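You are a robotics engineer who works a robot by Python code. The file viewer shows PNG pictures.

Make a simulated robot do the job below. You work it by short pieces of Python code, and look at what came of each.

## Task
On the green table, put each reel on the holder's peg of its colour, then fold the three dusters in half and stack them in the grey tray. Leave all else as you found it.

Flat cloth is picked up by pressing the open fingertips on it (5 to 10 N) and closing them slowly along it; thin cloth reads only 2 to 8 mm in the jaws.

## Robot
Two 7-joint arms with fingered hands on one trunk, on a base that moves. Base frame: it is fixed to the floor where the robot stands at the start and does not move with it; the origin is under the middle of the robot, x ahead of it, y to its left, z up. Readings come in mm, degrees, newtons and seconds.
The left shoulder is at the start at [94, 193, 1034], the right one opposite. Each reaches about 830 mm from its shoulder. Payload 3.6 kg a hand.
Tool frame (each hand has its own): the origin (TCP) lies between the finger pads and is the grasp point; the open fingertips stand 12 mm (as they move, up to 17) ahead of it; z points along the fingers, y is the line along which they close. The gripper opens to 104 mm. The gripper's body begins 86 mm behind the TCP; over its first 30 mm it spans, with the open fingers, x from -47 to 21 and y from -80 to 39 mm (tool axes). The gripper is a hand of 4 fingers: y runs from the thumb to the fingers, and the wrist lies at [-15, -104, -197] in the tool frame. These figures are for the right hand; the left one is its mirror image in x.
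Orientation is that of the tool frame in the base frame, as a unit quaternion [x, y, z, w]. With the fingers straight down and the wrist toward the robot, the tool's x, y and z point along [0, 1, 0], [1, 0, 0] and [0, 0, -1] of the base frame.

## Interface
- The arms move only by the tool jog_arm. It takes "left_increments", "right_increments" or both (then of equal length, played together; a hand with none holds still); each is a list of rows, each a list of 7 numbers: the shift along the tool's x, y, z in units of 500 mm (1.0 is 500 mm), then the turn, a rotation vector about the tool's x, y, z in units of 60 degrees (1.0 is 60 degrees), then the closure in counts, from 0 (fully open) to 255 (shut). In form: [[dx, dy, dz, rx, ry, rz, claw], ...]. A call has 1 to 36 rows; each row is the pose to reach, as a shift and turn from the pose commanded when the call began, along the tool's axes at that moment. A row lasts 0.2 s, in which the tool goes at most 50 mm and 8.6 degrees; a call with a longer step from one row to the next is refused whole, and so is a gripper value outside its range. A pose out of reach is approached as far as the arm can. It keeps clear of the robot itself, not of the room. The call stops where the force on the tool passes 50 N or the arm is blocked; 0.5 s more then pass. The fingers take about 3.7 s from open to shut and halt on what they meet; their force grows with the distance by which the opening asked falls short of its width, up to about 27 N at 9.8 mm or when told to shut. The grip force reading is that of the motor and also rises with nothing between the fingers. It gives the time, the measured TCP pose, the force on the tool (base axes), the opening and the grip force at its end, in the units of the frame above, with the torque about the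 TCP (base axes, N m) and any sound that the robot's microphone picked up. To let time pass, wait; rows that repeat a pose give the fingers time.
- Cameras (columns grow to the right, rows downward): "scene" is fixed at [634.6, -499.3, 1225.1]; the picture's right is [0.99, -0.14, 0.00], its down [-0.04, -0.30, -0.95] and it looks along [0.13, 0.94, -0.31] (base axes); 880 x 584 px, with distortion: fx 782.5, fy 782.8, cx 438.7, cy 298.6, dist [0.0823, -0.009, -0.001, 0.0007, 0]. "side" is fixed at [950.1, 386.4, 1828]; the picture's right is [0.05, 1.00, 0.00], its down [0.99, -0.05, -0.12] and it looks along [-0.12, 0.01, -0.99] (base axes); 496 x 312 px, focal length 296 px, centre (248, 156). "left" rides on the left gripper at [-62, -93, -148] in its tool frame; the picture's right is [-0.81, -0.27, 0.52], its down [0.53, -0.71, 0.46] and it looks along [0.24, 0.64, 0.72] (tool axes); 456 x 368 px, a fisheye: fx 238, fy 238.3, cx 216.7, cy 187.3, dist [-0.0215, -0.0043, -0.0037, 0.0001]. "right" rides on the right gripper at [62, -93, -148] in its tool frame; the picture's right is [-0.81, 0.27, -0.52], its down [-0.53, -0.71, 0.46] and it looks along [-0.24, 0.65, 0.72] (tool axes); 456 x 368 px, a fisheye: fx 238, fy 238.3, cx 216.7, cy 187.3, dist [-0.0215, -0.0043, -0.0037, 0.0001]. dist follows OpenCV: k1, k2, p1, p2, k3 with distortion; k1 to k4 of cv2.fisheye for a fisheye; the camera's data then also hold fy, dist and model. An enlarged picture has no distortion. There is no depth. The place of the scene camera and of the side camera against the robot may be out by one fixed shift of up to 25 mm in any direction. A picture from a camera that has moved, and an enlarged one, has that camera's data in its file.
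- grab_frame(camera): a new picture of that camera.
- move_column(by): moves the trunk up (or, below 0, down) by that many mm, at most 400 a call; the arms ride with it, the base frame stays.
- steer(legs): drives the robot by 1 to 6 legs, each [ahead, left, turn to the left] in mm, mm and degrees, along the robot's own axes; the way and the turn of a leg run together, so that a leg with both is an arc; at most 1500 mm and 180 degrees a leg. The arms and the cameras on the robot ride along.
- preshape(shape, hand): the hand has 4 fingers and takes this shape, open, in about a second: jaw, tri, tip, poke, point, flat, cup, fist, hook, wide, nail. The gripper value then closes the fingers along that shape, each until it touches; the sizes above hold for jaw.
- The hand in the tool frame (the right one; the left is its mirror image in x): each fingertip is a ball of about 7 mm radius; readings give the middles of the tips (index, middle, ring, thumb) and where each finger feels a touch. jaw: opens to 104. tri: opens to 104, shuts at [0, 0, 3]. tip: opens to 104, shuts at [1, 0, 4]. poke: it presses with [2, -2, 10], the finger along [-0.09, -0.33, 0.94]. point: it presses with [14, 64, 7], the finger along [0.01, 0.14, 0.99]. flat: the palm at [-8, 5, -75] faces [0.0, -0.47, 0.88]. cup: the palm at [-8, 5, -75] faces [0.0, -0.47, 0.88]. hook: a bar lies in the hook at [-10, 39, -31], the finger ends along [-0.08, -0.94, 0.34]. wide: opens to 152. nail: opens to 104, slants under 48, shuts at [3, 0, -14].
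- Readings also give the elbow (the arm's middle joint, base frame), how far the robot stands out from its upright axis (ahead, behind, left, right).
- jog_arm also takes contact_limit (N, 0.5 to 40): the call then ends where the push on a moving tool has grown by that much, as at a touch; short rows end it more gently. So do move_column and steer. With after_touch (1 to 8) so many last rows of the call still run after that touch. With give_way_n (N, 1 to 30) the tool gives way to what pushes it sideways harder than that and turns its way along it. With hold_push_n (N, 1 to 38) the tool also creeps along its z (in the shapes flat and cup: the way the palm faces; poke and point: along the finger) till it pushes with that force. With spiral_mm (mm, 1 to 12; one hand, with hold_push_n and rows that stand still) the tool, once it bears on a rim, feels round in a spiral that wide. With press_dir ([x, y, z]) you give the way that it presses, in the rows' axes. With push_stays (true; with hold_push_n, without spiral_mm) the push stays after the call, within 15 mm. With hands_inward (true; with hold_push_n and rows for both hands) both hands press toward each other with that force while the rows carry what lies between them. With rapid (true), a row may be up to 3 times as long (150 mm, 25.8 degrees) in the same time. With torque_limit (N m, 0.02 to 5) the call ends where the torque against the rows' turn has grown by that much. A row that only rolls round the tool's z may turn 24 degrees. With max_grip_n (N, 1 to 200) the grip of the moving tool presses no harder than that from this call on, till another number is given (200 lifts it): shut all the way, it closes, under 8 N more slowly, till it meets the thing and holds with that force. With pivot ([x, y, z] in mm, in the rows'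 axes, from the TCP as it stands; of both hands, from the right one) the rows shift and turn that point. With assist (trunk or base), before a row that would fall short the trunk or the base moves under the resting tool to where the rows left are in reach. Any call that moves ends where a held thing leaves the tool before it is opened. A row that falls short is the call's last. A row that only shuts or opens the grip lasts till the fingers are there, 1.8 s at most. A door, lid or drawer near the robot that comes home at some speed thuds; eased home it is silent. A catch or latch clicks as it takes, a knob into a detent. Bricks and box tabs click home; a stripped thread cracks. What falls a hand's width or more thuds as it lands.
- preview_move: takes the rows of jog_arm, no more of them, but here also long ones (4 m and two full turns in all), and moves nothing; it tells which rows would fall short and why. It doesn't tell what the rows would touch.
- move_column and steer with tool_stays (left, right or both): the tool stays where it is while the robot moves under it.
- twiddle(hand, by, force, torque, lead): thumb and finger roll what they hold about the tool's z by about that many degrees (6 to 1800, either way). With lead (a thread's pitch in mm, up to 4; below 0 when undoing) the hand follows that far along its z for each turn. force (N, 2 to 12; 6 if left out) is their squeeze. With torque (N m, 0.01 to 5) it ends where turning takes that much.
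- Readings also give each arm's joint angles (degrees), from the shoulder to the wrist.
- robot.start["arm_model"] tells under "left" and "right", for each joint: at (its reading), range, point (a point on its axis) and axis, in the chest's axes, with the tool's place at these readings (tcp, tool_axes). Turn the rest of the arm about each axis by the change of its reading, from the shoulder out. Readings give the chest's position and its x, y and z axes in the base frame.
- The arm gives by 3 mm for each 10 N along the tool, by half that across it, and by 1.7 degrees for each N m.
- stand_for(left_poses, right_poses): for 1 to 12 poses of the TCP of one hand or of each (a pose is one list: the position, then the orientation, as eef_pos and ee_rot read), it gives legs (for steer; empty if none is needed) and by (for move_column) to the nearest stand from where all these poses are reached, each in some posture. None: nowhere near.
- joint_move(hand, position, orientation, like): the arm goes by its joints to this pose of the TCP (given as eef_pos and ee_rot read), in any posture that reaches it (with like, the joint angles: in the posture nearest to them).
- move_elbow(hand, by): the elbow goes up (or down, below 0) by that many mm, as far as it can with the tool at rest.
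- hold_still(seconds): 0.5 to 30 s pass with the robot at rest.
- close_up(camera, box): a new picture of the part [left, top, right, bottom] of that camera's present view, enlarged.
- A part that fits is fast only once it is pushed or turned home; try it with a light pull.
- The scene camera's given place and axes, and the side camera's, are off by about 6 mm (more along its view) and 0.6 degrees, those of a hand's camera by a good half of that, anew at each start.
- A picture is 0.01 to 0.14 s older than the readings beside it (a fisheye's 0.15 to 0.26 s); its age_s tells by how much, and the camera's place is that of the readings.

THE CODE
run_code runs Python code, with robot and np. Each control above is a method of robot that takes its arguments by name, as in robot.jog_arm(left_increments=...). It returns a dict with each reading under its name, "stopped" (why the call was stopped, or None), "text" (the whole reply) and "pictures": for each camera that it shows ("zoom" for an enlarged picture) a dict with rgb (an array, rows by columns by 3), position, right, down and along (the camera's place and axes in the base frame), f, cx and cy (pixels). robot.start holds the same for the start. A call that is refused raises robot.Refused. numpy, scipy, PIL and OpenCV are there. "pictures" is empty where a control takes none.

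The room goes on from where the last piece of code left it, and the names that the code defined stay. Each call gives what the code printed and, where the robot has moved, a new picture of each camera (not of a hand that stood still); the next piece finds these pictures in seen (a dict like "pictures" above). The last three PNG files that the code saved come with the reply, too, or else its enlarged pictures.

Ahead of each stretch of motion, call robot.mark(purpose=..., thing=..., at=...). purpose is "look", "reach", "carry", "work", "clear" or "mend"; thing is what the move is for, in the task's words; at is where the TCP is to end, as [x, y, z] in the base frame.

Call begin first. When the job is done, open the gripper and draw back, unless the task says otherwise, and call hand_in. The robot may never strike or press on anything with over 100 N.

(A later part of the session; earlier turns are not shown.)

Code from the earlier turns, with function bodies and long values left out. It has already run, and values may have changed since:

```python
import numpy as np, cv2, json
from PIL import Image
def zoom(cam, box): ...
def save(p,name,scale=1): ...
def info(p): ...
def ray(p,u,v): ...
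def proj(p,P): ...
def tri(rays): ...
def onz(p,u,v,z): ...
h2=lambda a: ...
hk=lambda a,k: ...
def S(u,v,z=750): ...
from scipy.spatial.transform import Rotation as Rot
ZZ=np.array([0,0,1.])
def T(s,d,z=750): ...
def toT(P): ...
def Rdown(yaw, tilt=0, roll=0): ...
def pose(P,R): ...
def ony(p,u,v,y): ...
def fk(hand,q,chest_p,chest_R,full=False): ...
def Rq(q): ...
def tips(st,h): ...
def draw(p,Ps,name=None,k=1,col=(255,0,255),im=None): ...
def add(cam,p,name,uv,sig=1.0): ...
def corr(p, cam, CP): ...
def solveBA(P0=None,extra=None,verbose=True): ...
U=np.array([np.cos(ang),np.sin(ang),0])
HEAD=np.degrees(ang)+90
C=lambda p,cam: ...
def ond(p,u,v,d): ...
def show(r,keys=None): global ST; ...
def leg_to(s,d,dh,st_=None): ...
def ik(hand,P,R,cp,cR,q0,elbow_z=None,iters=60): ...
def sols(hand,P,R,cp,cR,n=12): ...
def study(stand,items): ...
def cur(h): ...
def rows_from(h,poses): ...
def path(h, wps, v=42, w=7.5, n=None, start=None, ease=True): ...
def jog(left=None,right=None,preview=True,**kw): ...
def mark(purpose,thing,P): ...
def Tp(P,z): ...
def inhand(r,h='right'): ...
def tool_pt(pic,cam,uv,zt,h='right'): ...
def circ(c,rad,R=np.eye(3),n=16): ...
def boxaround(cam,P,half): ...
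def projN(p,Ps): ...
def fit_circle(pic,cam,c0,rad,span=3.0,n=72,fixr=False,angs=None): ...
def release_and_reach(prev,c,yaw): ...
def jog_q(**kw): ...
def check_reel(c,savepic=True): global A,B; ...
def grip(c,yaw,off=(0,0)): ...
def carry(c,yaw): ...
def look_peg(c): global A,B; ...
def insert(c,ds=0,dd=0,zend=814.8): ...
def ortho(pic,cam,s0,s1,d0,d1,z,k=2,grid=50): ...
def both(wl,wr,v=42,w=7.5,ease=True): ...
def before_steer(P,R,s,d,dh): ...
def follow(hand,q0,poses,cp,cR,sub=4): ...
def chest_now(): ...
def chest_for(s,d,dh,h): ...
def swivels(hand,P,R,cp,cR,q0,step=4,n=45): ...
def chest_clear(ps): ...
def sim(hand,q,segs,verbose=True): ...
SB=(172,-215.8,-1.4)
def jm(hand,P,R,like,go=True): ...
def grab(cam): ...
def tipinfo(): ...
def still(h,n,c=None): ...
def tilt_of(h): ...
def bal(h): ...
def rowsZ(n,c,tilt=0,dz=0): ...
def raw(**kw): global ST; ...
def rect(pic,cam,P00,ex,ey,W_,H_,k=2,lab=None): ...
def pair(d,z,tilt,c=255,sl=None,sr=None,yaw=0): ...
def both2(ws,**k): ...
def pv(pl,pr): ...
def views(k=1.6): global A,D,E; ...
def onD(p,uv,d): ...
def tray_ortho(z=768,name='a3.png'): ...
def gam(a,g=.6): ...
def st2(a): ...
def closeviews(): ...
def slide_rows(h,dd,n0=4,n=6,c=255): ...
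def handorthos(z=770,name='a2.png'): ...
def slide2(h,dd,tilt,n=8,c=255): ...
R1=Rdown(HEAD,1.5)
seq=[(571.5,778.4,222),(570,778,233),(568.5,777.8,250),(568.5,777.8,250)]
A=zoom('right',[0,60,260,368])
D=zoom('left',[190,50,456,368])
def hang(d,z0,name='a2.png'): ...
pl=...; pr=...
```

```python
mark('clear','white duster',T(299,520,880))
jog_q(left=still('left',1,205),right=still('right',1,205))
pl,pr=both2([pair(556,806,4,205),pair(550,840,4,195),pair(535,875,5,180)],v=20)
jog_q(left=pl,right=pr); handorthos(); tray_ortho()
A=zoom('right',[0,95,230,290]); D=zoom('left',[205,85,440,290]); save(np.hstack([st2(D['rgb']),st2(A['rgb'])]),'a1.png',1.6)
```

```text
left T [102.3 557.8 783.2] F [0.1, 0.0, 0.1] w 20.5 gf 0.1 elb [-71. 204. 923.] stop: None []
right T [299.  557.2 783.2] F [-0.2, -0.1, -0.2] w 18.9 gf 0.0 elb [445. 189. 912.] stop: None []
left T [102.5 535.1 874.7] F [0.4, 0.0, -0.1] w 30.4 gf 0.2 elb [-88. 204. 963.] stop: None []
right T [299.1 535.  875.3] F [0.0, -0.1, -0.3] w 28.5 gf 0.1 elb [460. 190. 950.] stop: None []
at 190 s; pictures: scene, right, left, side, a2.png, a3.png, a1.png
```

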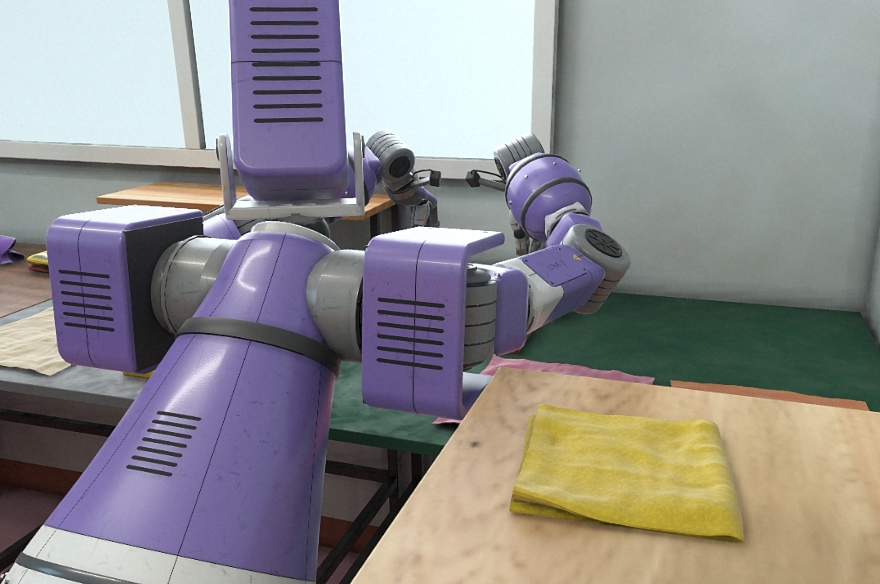

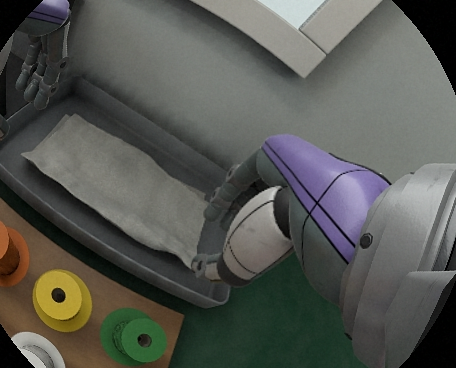

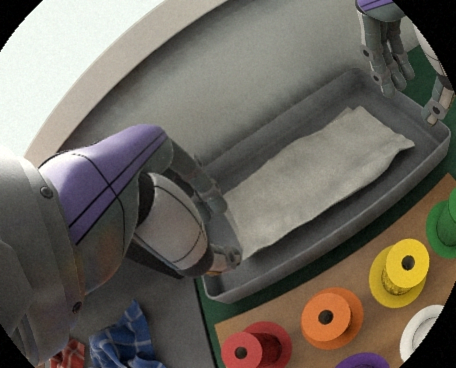

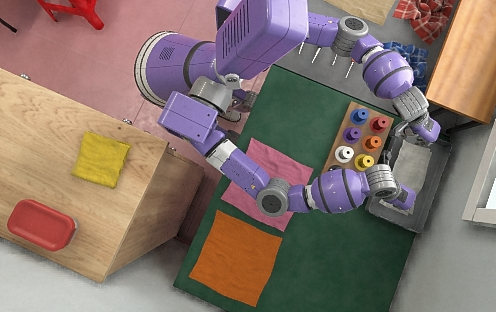

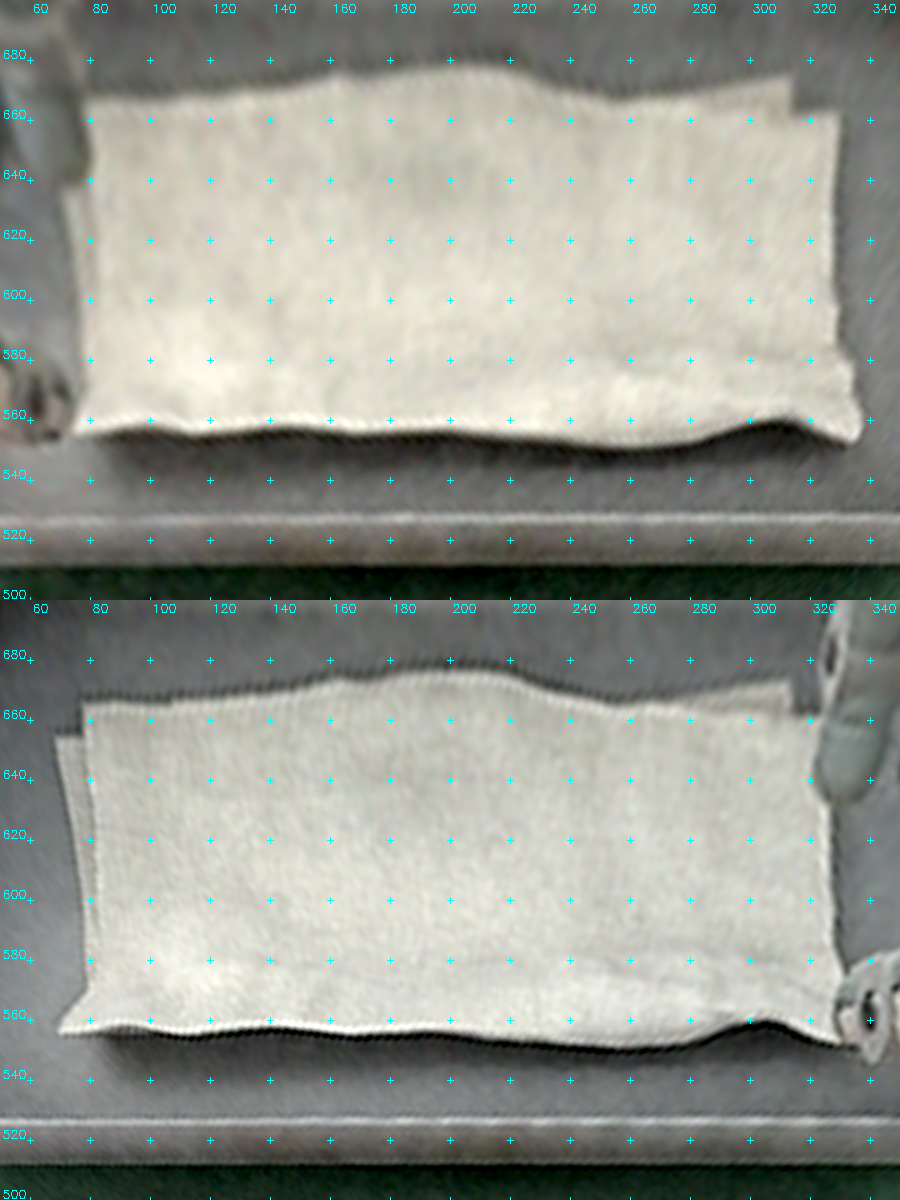

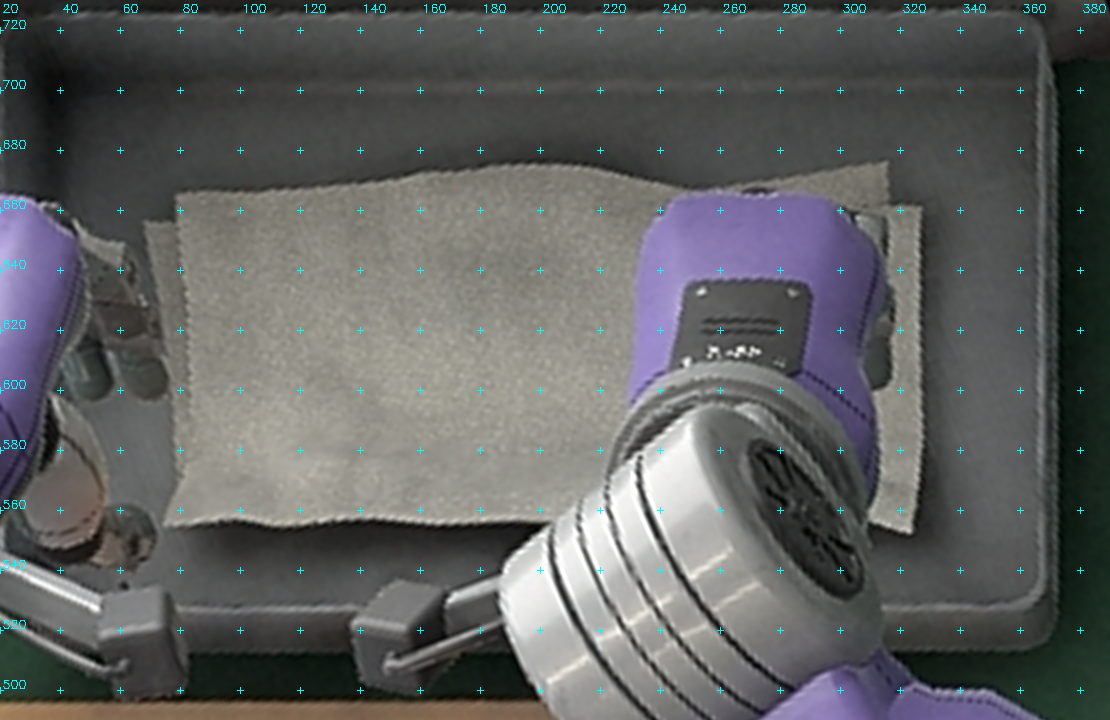

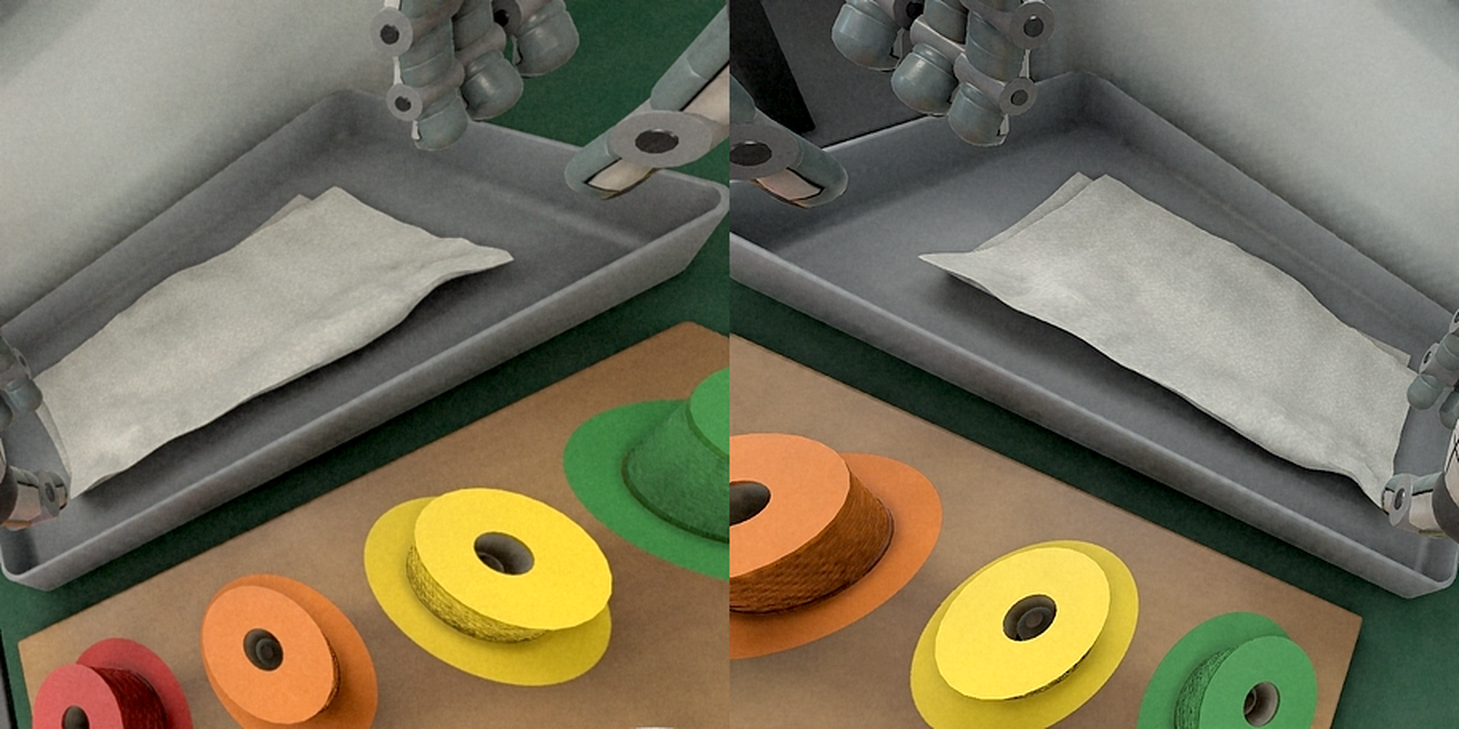

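```python
def chest_for(s,d,dh,h):
    H=[-60,0,150,250,275]
    bow=np.radians(np.interp(h,H,[39.2,36.2,27.3,12.9,5])); cx=np.interp(h,H,[95,79.5,50,8.5,-15]); cz=np.interp(h,H,[987,1045.4,1187.5,1294.2,1318])
    Rz=Rot.from_euler('z',HEAD+dh,degrees=True).as_matrix()
    return T(s,d,0)+Rz@np.array([cx,0,cz]), Rz@Rot.from_euler('y',bow).as_matrix()
RP=Rdown(HEAD-3.5)
for hh in (170,220):
  for hand,sm,p0,s1 in (('left',215,(326,168.5),101),('right',418,(529,156),301)):
    segs=[('mid',SB,-60,T(sm,400,885),Rdown(HEAD,3)),('up',SB,hh,T(sm,400,885),Rdown(HEAD,3)),('hover',SB,hh,T(*p0,830),RP),('pinch',SB,hh,T(*p0,773),RP),('lift',SB,hh,T(p0[0],p0[1]+8,910),RP),
      ('fwd',SB,hh,T(s1,430,985),Rdown(HEAD,15)),('down',SB,-60,T(s1,430,985),Rdown(HEAD,15)),('far',SB,-60,T(s1,678,900),Rdown(HEAD,42)),('end',SB,-60,T(s1,558,795),Rdown(HEAD,4))]
    print(hand,hh); print(sim(hand,np.array(ST[hand+'_joint angles']),segs)[0])
```

```text
left 170
    mid [ 124.   13.  -65.   93.   46. -102.   67.] [-54. 210. 960.] 459 0.0
    up [ 93.  12. -82.  78.  32. -74.  71.] [ -50.  141. 1092.] 519 0.0
    hover [ 80.  -0. -93. 101.  19. -99.  95.] [  18.  105. 1024.] 281 0.0
    pinch [ 76.  -0. -98.  94.  15. -91.  97.] [  18.   90. 1005.] 271 0.0
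    lift [  87.   -1.  -85.  107.   26. -107.   92.] [  24.  124. 1057.] 319 0.001
    fwd [ 97.  32. -75.  96.  29. -73.  67.] [-155.  120. 1124.] 519 0.0
    down [131.  30. -59. 100.  48. -98.  57.] [-143.  186.  997.] 459 0.0
    far [121.  11. -68.  44.  11. -37.  59.] [-41. 210. 943.] 459 0.0
    end [119.  17. -66.  59.  44. -71.  42.] [-74. 205. 932.] 459 0.0
[  7.8 271.3 932.4   0. ]
right 170
    mid [112.  50. -47. 105.  57. -91.  40.] [598.  98. 930.] 95 0.0
    up [ 80.  46. -61.  89.  41. -60.  42.] [ 578.   35. 1079.] 219 0.0
    hover [ 50.  91. -65. 127.  22. -39.  74.] [ 679. -147. 1185.] 199 0.0
    pinch [ 47.  83. -68. 119.  12. -37.  79.] [ 674. -134. 1147.] 169 0.0
    lift [ 56.  98. -57. 133.  42. -44.  63.] [ 678. -165. 1225.] 247 0.0
    fwd [ 84.  32. -56.  96.  25. -73.  51.] [ 517.   83. 1074.] 228 0.0
    down [ 120.   27.  -43.  101.   41. -102.   44.] [500. 173. 951.] 95 0.0
    far [117.   9. -51.  42.  10. -33.  42.] [403. 197. 924.] 95 0.0
    end [113.  15. -51.  58.  37. -73.  30.] [435. 188. 906.] 95 0.0
[ 11.1  95.  906.    0. ]
left 220
    mid [ 124.   13.  -65.   93.   46. -102.   67.] [-54. 210. 960.] 459 0.0
    up [ 83.   8. -86.  65.  30. -63.  71.] [ -29.  117. 1132.] 526 0.0
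    hover [ 70.  -0. -96.  91.  15. -89.  95.] [  18.   74. 1064.] 281 0.0
    pinch [  66.   -2. -100.   82.   11.  -81.   96.] [  25.   57. 1046.] 271 0.0
    lift [ 76.  -0. -90. 100.  22. -98.  92.] [  16.   96. 1096.] 319 0.001
    fwd [ 88.  30. -81.  88.  25. -64.  71.] [-143.  102. 1167.] 548 0.0
    down [132.  30. -60. 100.  49. -97.  57.] [-145.  184. 1001.] 459 0.0
    far [122.  11. -69.  44.  11. -37.  60.] [-42. 210. 945.] 459 0.0
    end [120.  17. -68.  59.  45. -70.  42.] [-75. 205. 935.] 459 0.0
[ 12.9 271.3 935.    0. ]
right 220
    mid [112.  50. -47. 105.  57. -91.  40.] [598.  98. 930.] 95 0.0
    up [ 71.  41. -65.  78.  40. -51.  41.] [ 556.   27. 1119.] 251 0.0
    hover [ 40.  81. -65. 116.  18. -38.  73.] [ 670. -147. 1192.] 202 0.0
    pinch [ 37.  74. -66. 107.   9. -34.  77.] [ 658. -139. 1153.] 170 0.0
    lift [ 47.  89. -61. 125.  33. -43.  65.] [ 678. -160. 1236.] 253 0.0
    fwd [ 75.  30. -60.  88.  22. -64.  53.] [ 506.   62. 1116.] 261 0.0
    down [ 120.   27.  -43.  101.   41. -102.   44.] [500. 173. 951.] 95 0.0
    far [117.   9. -51.  42.  10. -33.  42.] [403. 197. 924.] 95 0.0
    end [113.  15. -51.  58.  36. -73.  30.] [435. 188. 906.] 95 0.0
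[ 13.   95.  905.9   0. ]
at 190 s; pictures: none, as the robot has not moved
```

```python
BITE=179
mark('reach','pink duster',T(529,156,773))
pl,pr=both([(T(215,400,885),Rdown(HEAD,3),BITE)],[(T(418,400,885),Rdown(HEAD,3),BITE)],v=40)
jog_q(left=pl,right=pr)
r=robot.move_column(by=260,tool_stays='both'); show(r)
pl,pr=both([(T(310,200,865),RP,BITE),(T(326,168.5,825),RP,BITE)],[(T(513,188,865),RP,BITE),(T(529,156,825),RP,BITE)],v=40)
jog_q(left=pl,right=pr)
def tableviews(s0,name='a1.png',z=766):
    global A,D
    A=grab('right'); D=grab('left')
    Image.fromarray(np.hstack([ortho(D,'left',s0,s0+330,0,330,z,k=2.2,grid=25),ortho(A,'right',s0,s0+330,0,330,z,k=2.2,grid=25)])).save(name)
tableviews(260)
```

```text
left T [216.1 400.2 885.4] F [0.2, 0.2, -0.3] w 30.4 gf 0.0 elb [-55. 211. 963.] stop: None []
right T [418.3 399.6 884.1] F [-0.1, 0.2, -0.2] w 28.8 gf 0.1 elb [599.  99. 929.] stop: None []
stopped: None clock 195.8
left T [215.9 399.8 884.2] F [-0.2, 0.1, -0.1] w 30.4 gf 0.0 elbowT [ -44.   134.4 1115. ] q [89.4, 10.9, -85.0, 73.2, 30.7, -68.7, 73.3]
right T [417.9 400.  883.2] F [-0.2, -0.2, -0.1] w 28.8 gf 0.2 elbowT [ 573.1   34.  1103. ] q [76.2, 45.2, -64.8, 85.7, 39.1, -55.3, 43.9]
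baseT [ 172.  -215.8] -1.4 chestT [ 173.2 -177.8 1239.7] bow 21.9 out [680.0, 260.0, 290.0, 470.0] travel [-461.0, 75.0]
left T [325.9 168.5 824.9] F [0.0, 0.2, 0.0] w 30.4 gf 0.0 elb [  19.   93. 1047.] stop: None []
right T [529.8 156.9 824.6] F [-0.4, -0.1, -0.1] w 28.8 gf 0.1 elb [ 676. -139. 1192.] stop: None []
at 198 s; pictures: scene, right, left, side, a1.png
```

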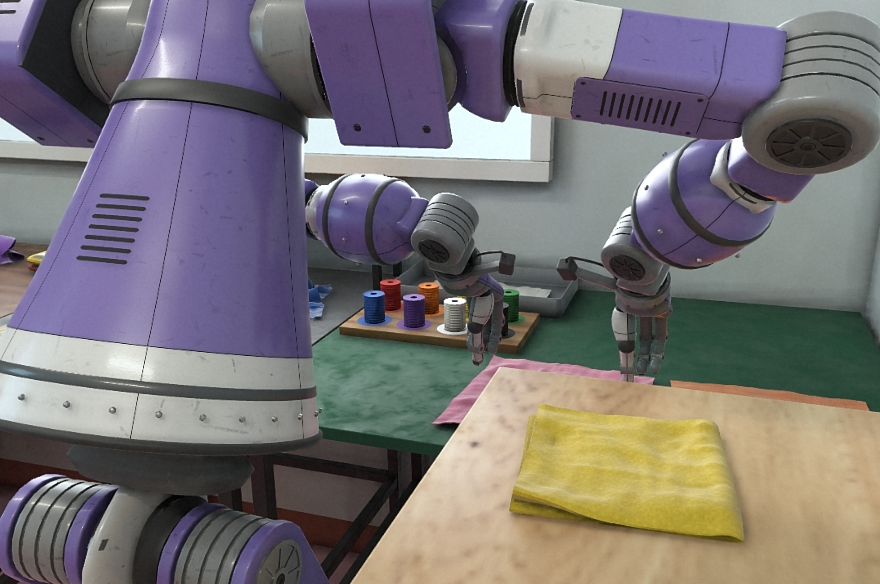

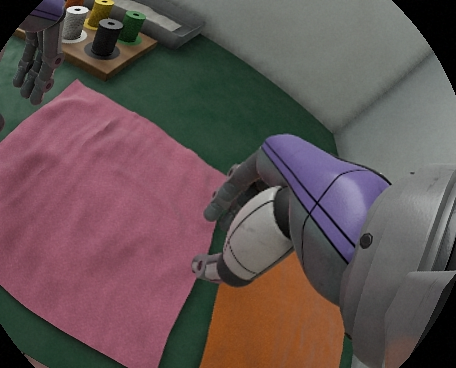

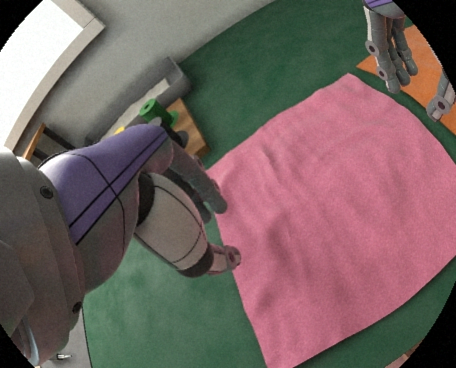

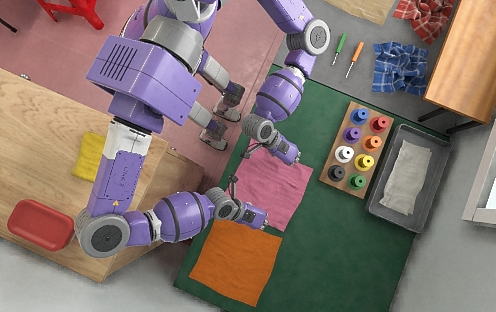

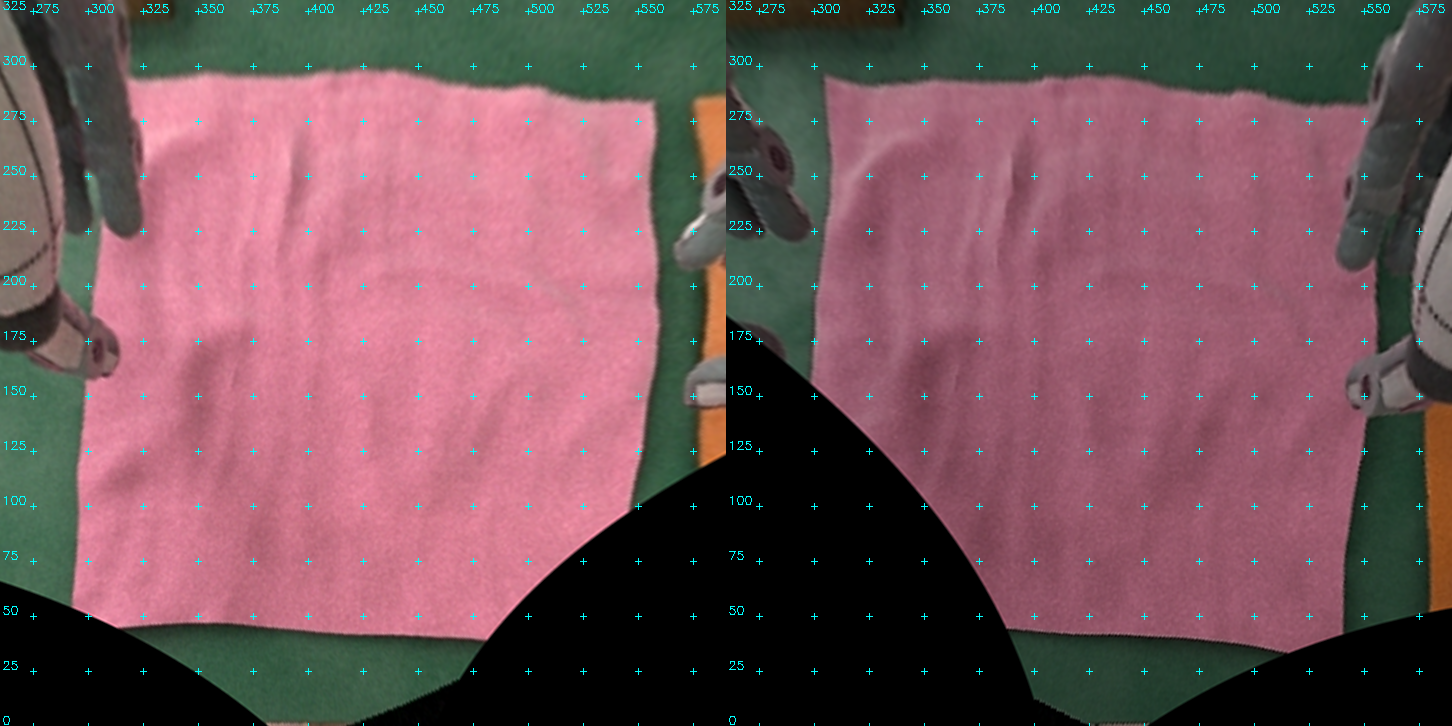

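```python
def press(PL,PR,RL,RR,c,F=6):
    pl=path('left',[(Tp(PL,779),RL,c)],v=16); pr=path('right',[(Tp(PR,779),RR,c)],n=len(pl))
    jog_q(left=pl,right=pr,max_grip_n=10)
    r=raw(left_increments=rowsZ(5,c),right_increments=rowsZ(5,c),hold_push_n=F,push_stays=True); tipinfo()
mark('work','pink duster',T(529,158.5,773))
press(T(326,170),T(529,158.5),Rdown(HEAD-3.5,.3),Rdown(HEAD-3.5,0),BITE)
```

```text
left T [325.2 170.4 779.6] F [0.0, 0.1, 0.5] w 30.4 gf 0.1 elb [  20.   82. 1032.] stop: None []
right T [529.  158.5 778.7] F [-0.4, -0.4, -0.1] w 28.8 gf 0.1 elb [ 669. -129. 1158.] stop: None []
left T [325.5 170.3 772.5] F [-1.3, 1.0, 7.6] w 31.0 gf 0.1 bal -0.05 tilt [ 0.3 -0.2] stop: None
right T [529.  158.9 772.4] F [0.6, -1.3, 6.7] w 32.2 gf 0.1 bal -0.105 tilt [0.1 0. ] stop: None
left tips [[-6.1, 22.0, 3.5], [11.4, 22.0, 4.1], [28.5, 22.8, -0.6], [-0.4, -22.7, 3.7]] touch None tq [-0.04, 0.03, 0.0] meanF [-0.5, 0.34, 3.2]
right tips [[5.9, 21.3, 3.4], [-10.7, 21.3, 4.1], [-28.8, 22.8, -0.3], [-0.1, -23.1, 3.1]] touch None tq [-0.11, 0.02, -0.02] meanF [0.19, -0.63, 3.08]
at 201 s; pictures: scene, right, left, side
```

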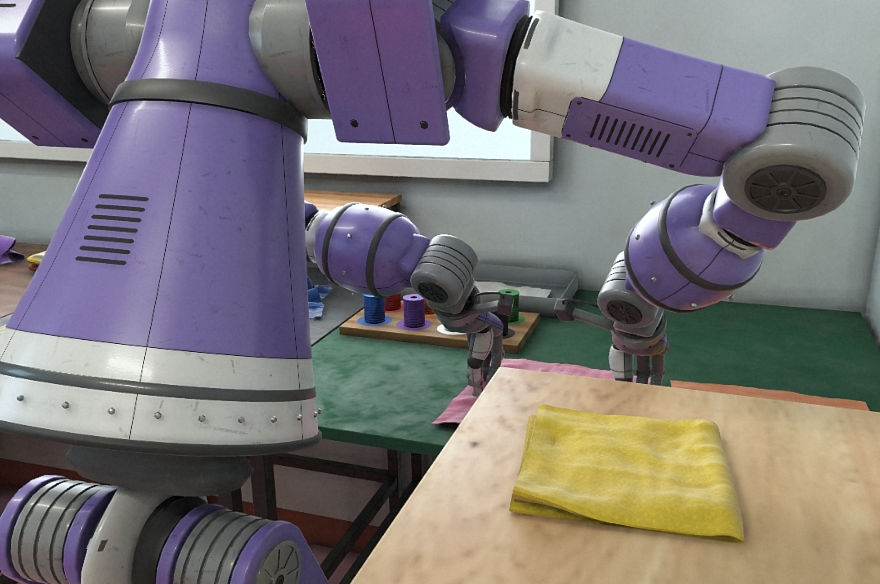

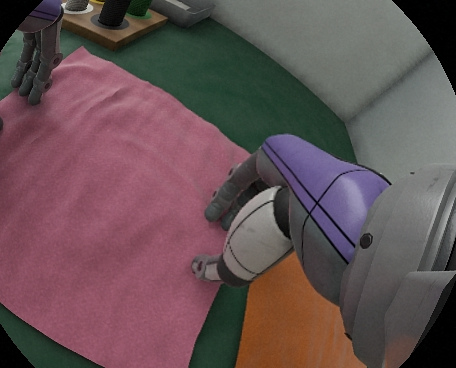

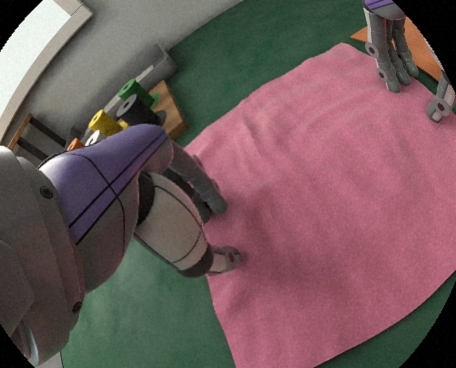

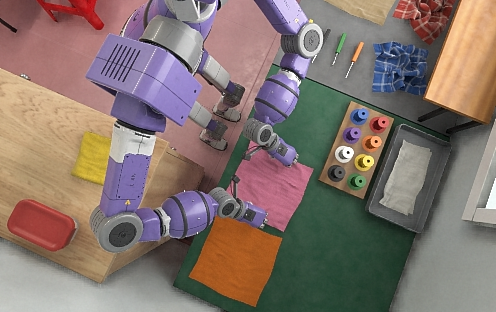

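```python
cs=[191,203,215,227,238,250,250]
r=raw(left_increments=[[0,0,0,0,0,0,float(c)] for c in cs],right_increments=[[0,0,0,0.2/60,0,0,float(c)] for c in cs],hold_push_n=6,max_grip_n=10); tipinfo()
tableviews(260,'a2.png'); closeviews()
```

```text
left T [325.7 171.3 772.4] F [0.8, 1.5, 2.5] w 19.2 gf 10.0 bal 0.034 tilt [ 0.4 -0.1] stop: stopped in row 3 (left hand): the held thing left the tool; the commanded pose is now the measured one
right T [528.9 160.4 771.5] F [0.0, 0.3, 0.1] w 19.8 gf 9.9 bal 0.043 tilt [0.3 0.1] stop: stopped in row 3 (left hand): the held thing left the tool; the commanded pose is now the measured one
left tips [[-5.9, 14.4, 2.8], [10.9, 19.0, 4.0], [28.6, 14.2, 0.3], [0.3, -11.0, 1.8]] touch None tq [0.04, 0.0, -0.01] meanF [0.72, 1.75, 3.87]
right tips [[6.1, 13.1, 2.0], [-10.9, 15.3, 2.7], [-27.3, 14.0, 0.4], [2.0, -6.6, -0.4]] touch None tq [0.02, -0.05, -0.02] meanF [1.15, 0.69, 3.7]
at 202 s; pictures: scene, right, left, side, a2.png, a1.png
```

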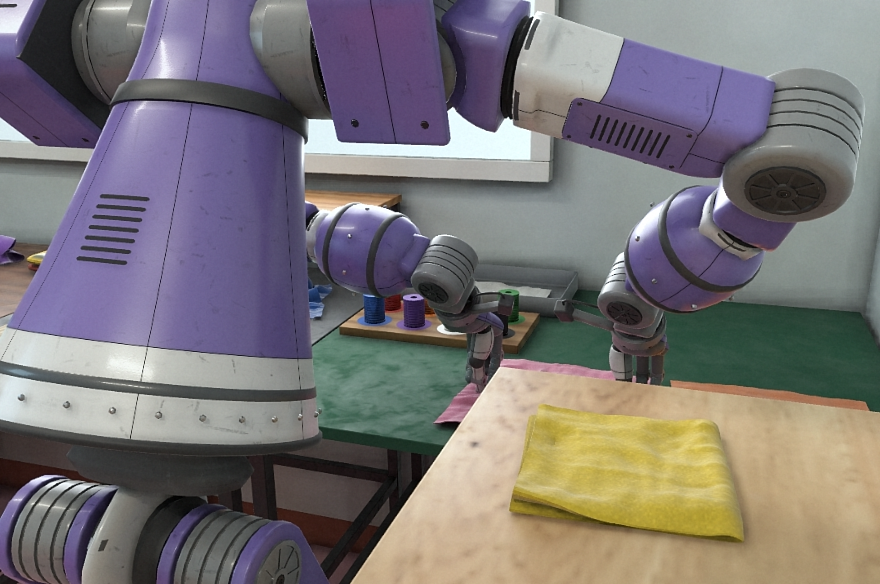

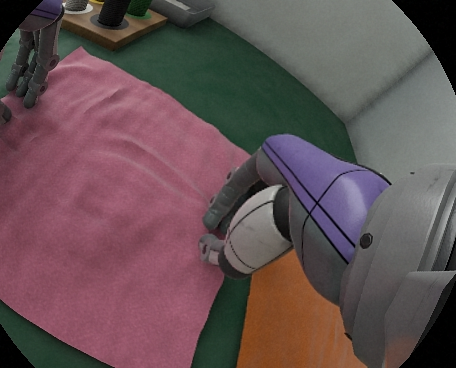

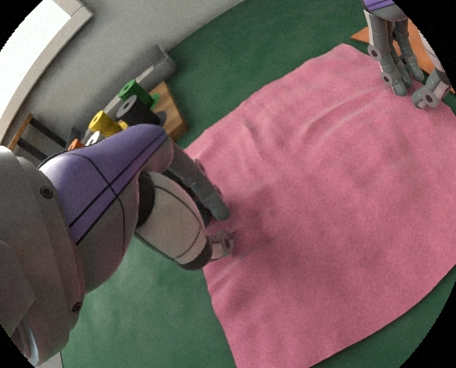

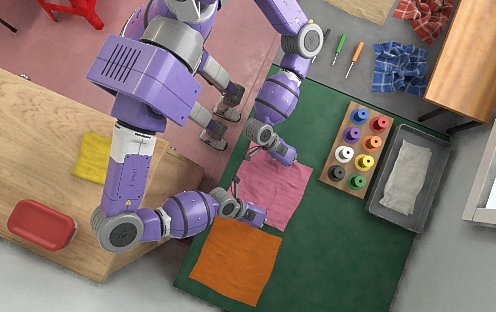

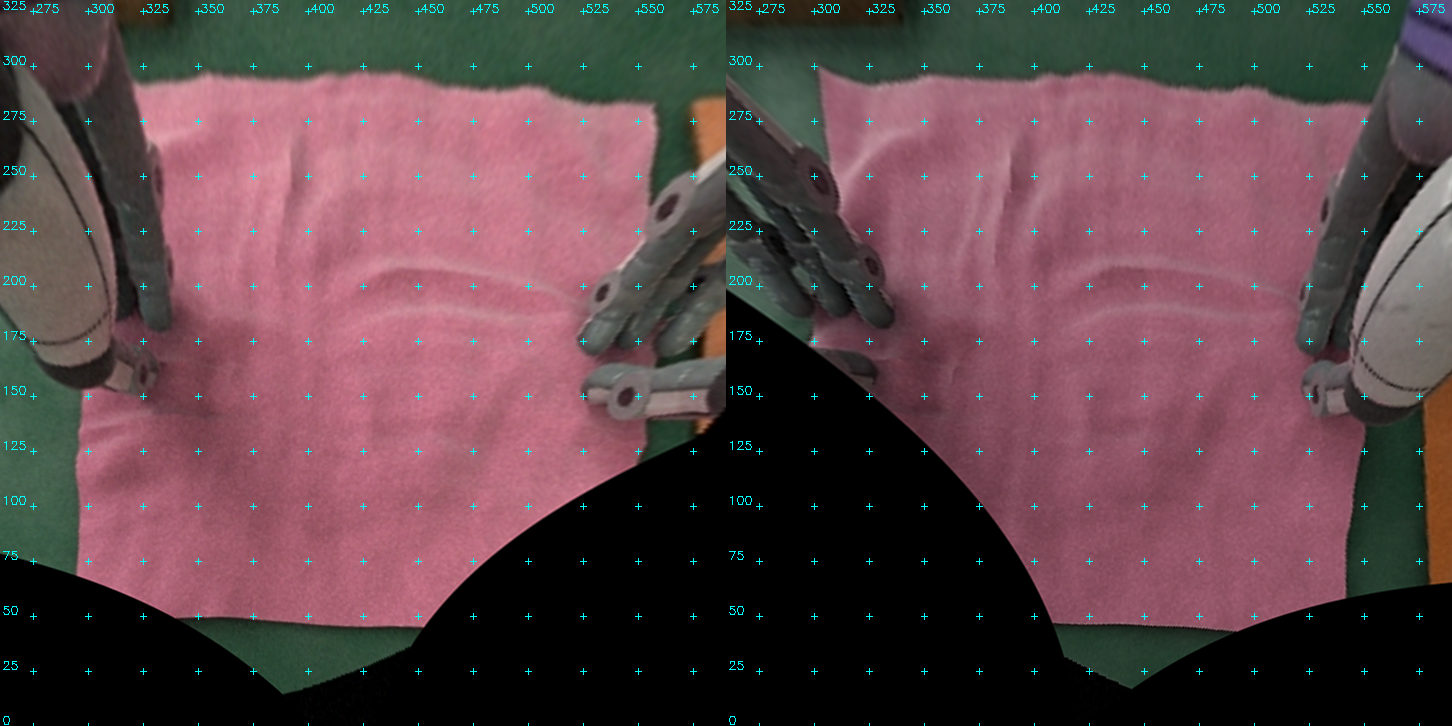

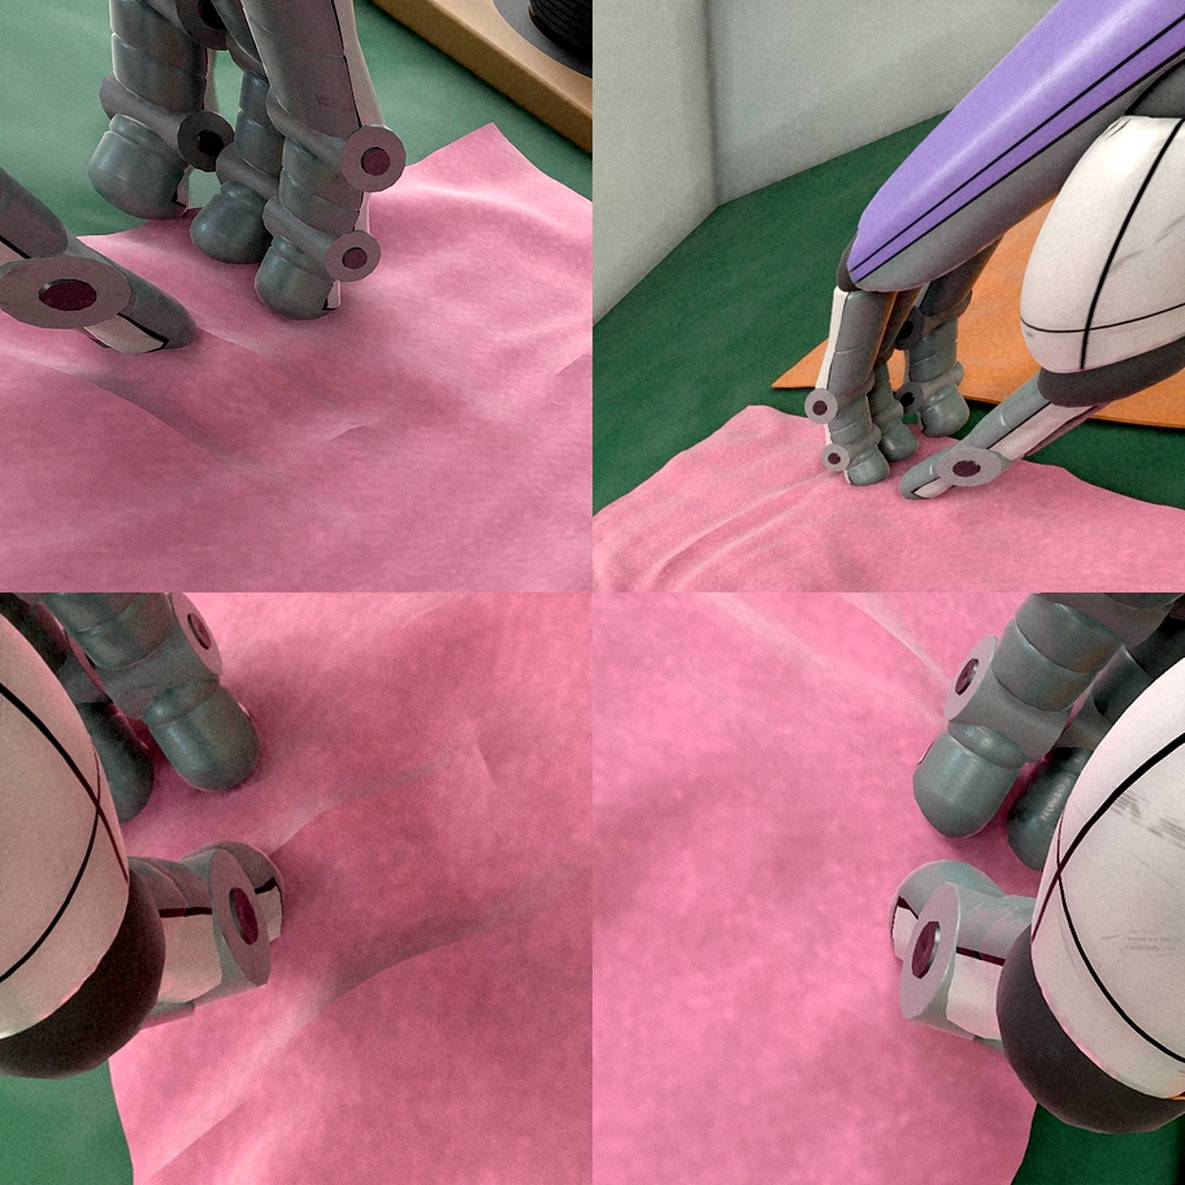

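```python
BITE=135
mark('mend','pink duster',T(529,169.5,773))
RLp,RRp=Rdown(HEAD-3.5,.6),Rdown(HEAD-3.5,0)
PL,PR=T(326,180),T(529,169.5)
P0l,_=cur('left'); P0r,_=cur('right')
pl=[(Tp(P0l,781),RLp,215),(Tp((P0l+PL)/2,785),RLp,BITE),(Tp(PL,785),RLp,BITE),(Tp(PL,785),RLp,BITE),(Tp(PL,779),RLp,BITE)]
pr=[(Tp(P0r,781),RRp,215),(Tp((P0r+PR)/2,785),RRp,BITE),(Tp(PR,785),RRp,BITE),(Tp(PR,785),RRp,BITE),(Tp(PR,779),RRp,BITE)]
jog_q(left=pl,right=pr,max_grip_n=200)
r=raw(left_increments=rowsZ(5,BITE),right_increments=rowsZ(5,BITE),hold_push_n=7.5,push_stays=True); tipinfo()
tableviews(260,'a2.png')
```

```text
left T [326.2 180.5 778.5] F [0.0, -0.2, 0.1] w 47.4 gf 0.0 elb [  21.   81. 1032.] stop: None []
right T [529.4 169.8 779.3] F [-0.3, -0.3, -0.1] w 47.4 gf 0.1 elb [ 667. -125. 1153.] stop: None []
left T [326.4 179.9 772.5] F [-0.4, 0.7, 7.6] w 48.0 gf 0.1 bal -0.133 tilt [0.6 0. ] stop: None
right T [529.3 169.9 772.3] F [0.0, -0.3, 9.0] w 49.0 gf 0.1 bal 0.085 tilt [ 0.1 -0.2] stop: None
left tips [[-6.1, 32.1, 4.0], [10.5, 32.2, 3.0], [27.6, 32.0, -0.7], [0.2, -32.3, 2.9]] touch None tq [-0.09, 0.11, 0.02] meanF [-0.29, 0.35, 5.12]
right tips [[5.5, 30.8, 3.7], [-11.1, 31.0, 4.4], [-27.8, 32.3, 1.5], [-0.2, -32.8, 2.5]] touch None tq [0.04, -0.1, -0.02] meanF [0.12, -0.46, 4.95]
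at 205 s; pictures: scene, right, left, side, a2.png
```

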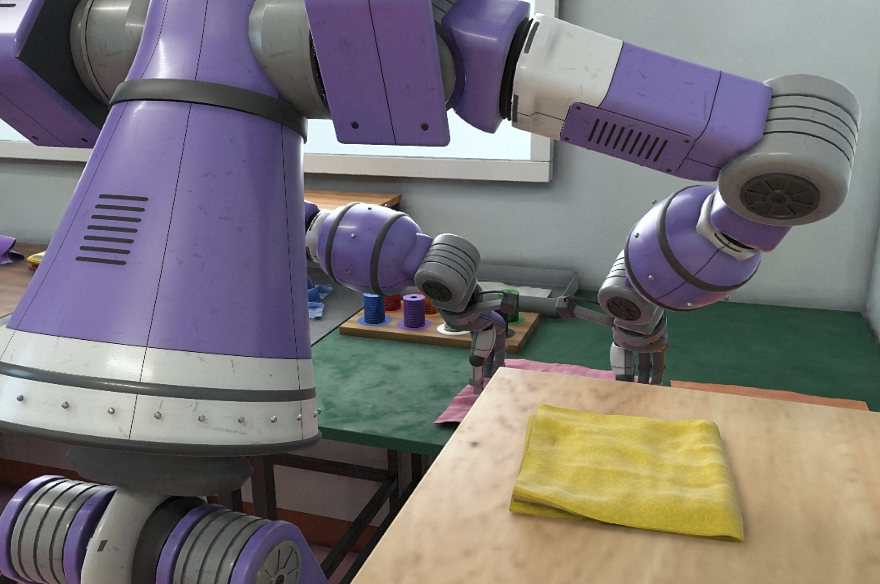

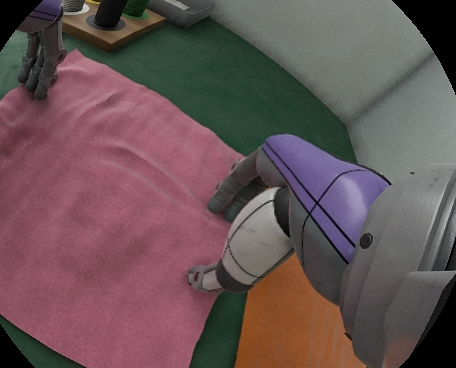

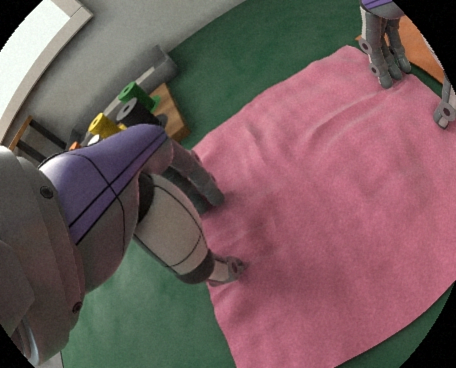

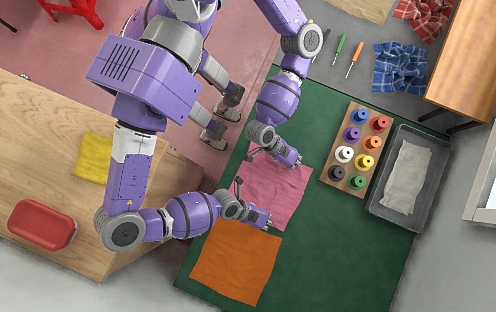

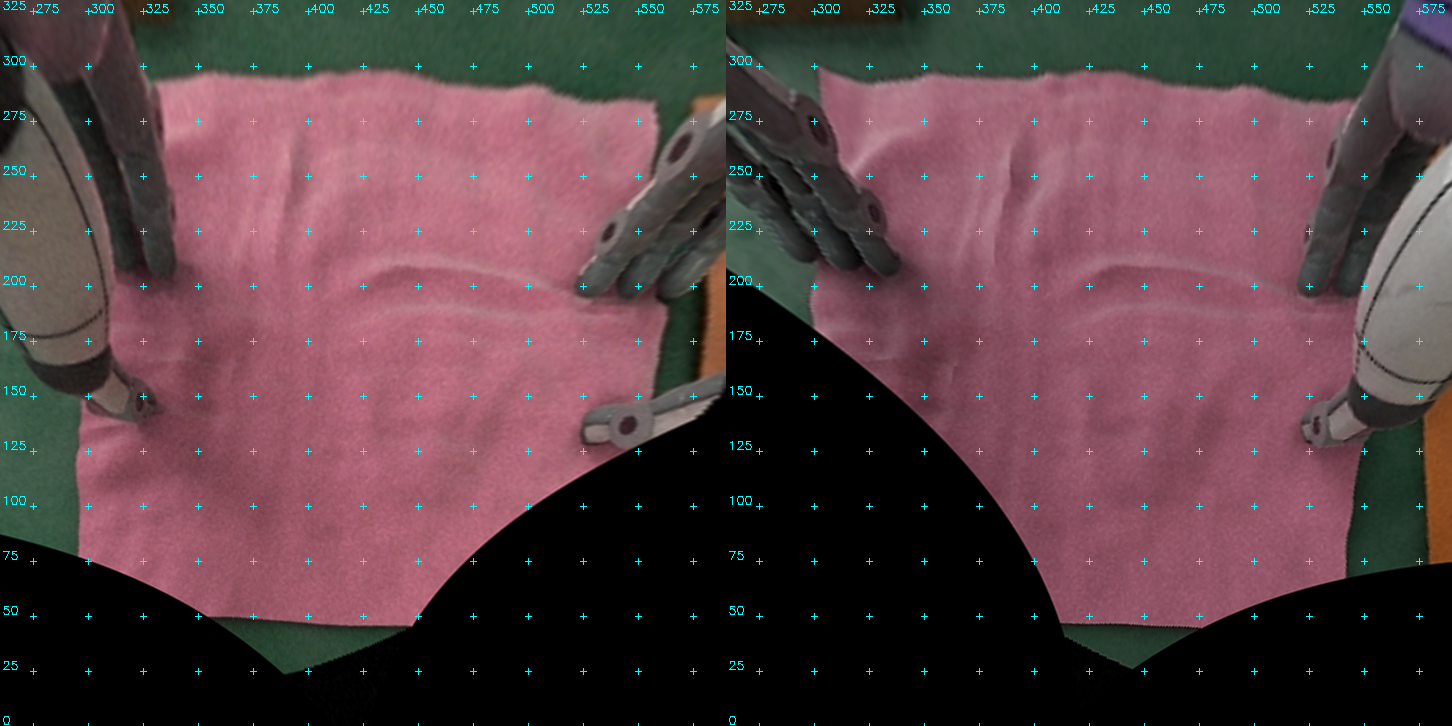

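```python
cs=[BITE]+list(np.linspace(BITE,251,11)[1:])+[251]
r=raw(left_increments=[[0,0,0,0.5/60,0,0,float(c)] for c in cs],right_increments=[[0,0,0,-0.35/60,0,0,float(c)] for c in cs],hold_push_n=7.5); tipinfo(); print(r['clock'])
tableviews(260,'a2.png'); closeviews()
```

```text
left T [326.6 182.4 773.1] F [-0.7, 1.7, 3.0] w 38.4 gf 0.2 bal 0.076 tilt [ 0.8 -0.2] stop: stopped in row 3 (left hand): the held thing left the tool; the commanded pose is now the measured one
right T [528.6 172.4 771.9] F [0.4, 1.0, 1.6] w 25.7 gf 7.3 bal 0.06 tilt [ 0.8 -0.3] stop: stopped in row 3 (left hand): the held thing left the tool; the commanded pose is now the measured one
left tips [[-6.0, 25.9, 4.4], [10.6, 27.1, 4.1], [28.2, 27.3, -0.7], [0.0, -27.6, 2.9]] touch None tq [0.07, -0.03, 0.0] meanF [1.03, 2.01, 4.83]
right tips [[5.6, 15.9, 3.6], [-10.5, 20.2, 3.2], [-27.1, 17.3, 1.1], [1.0, -11.4, 0.8]] touch None tq [0.04, -0.05, 0.01] meanF [1.21, 2.01, 5.09]
206.7
at 207 s; pictures: scene, right, left, side, a2.png, a1.png
```

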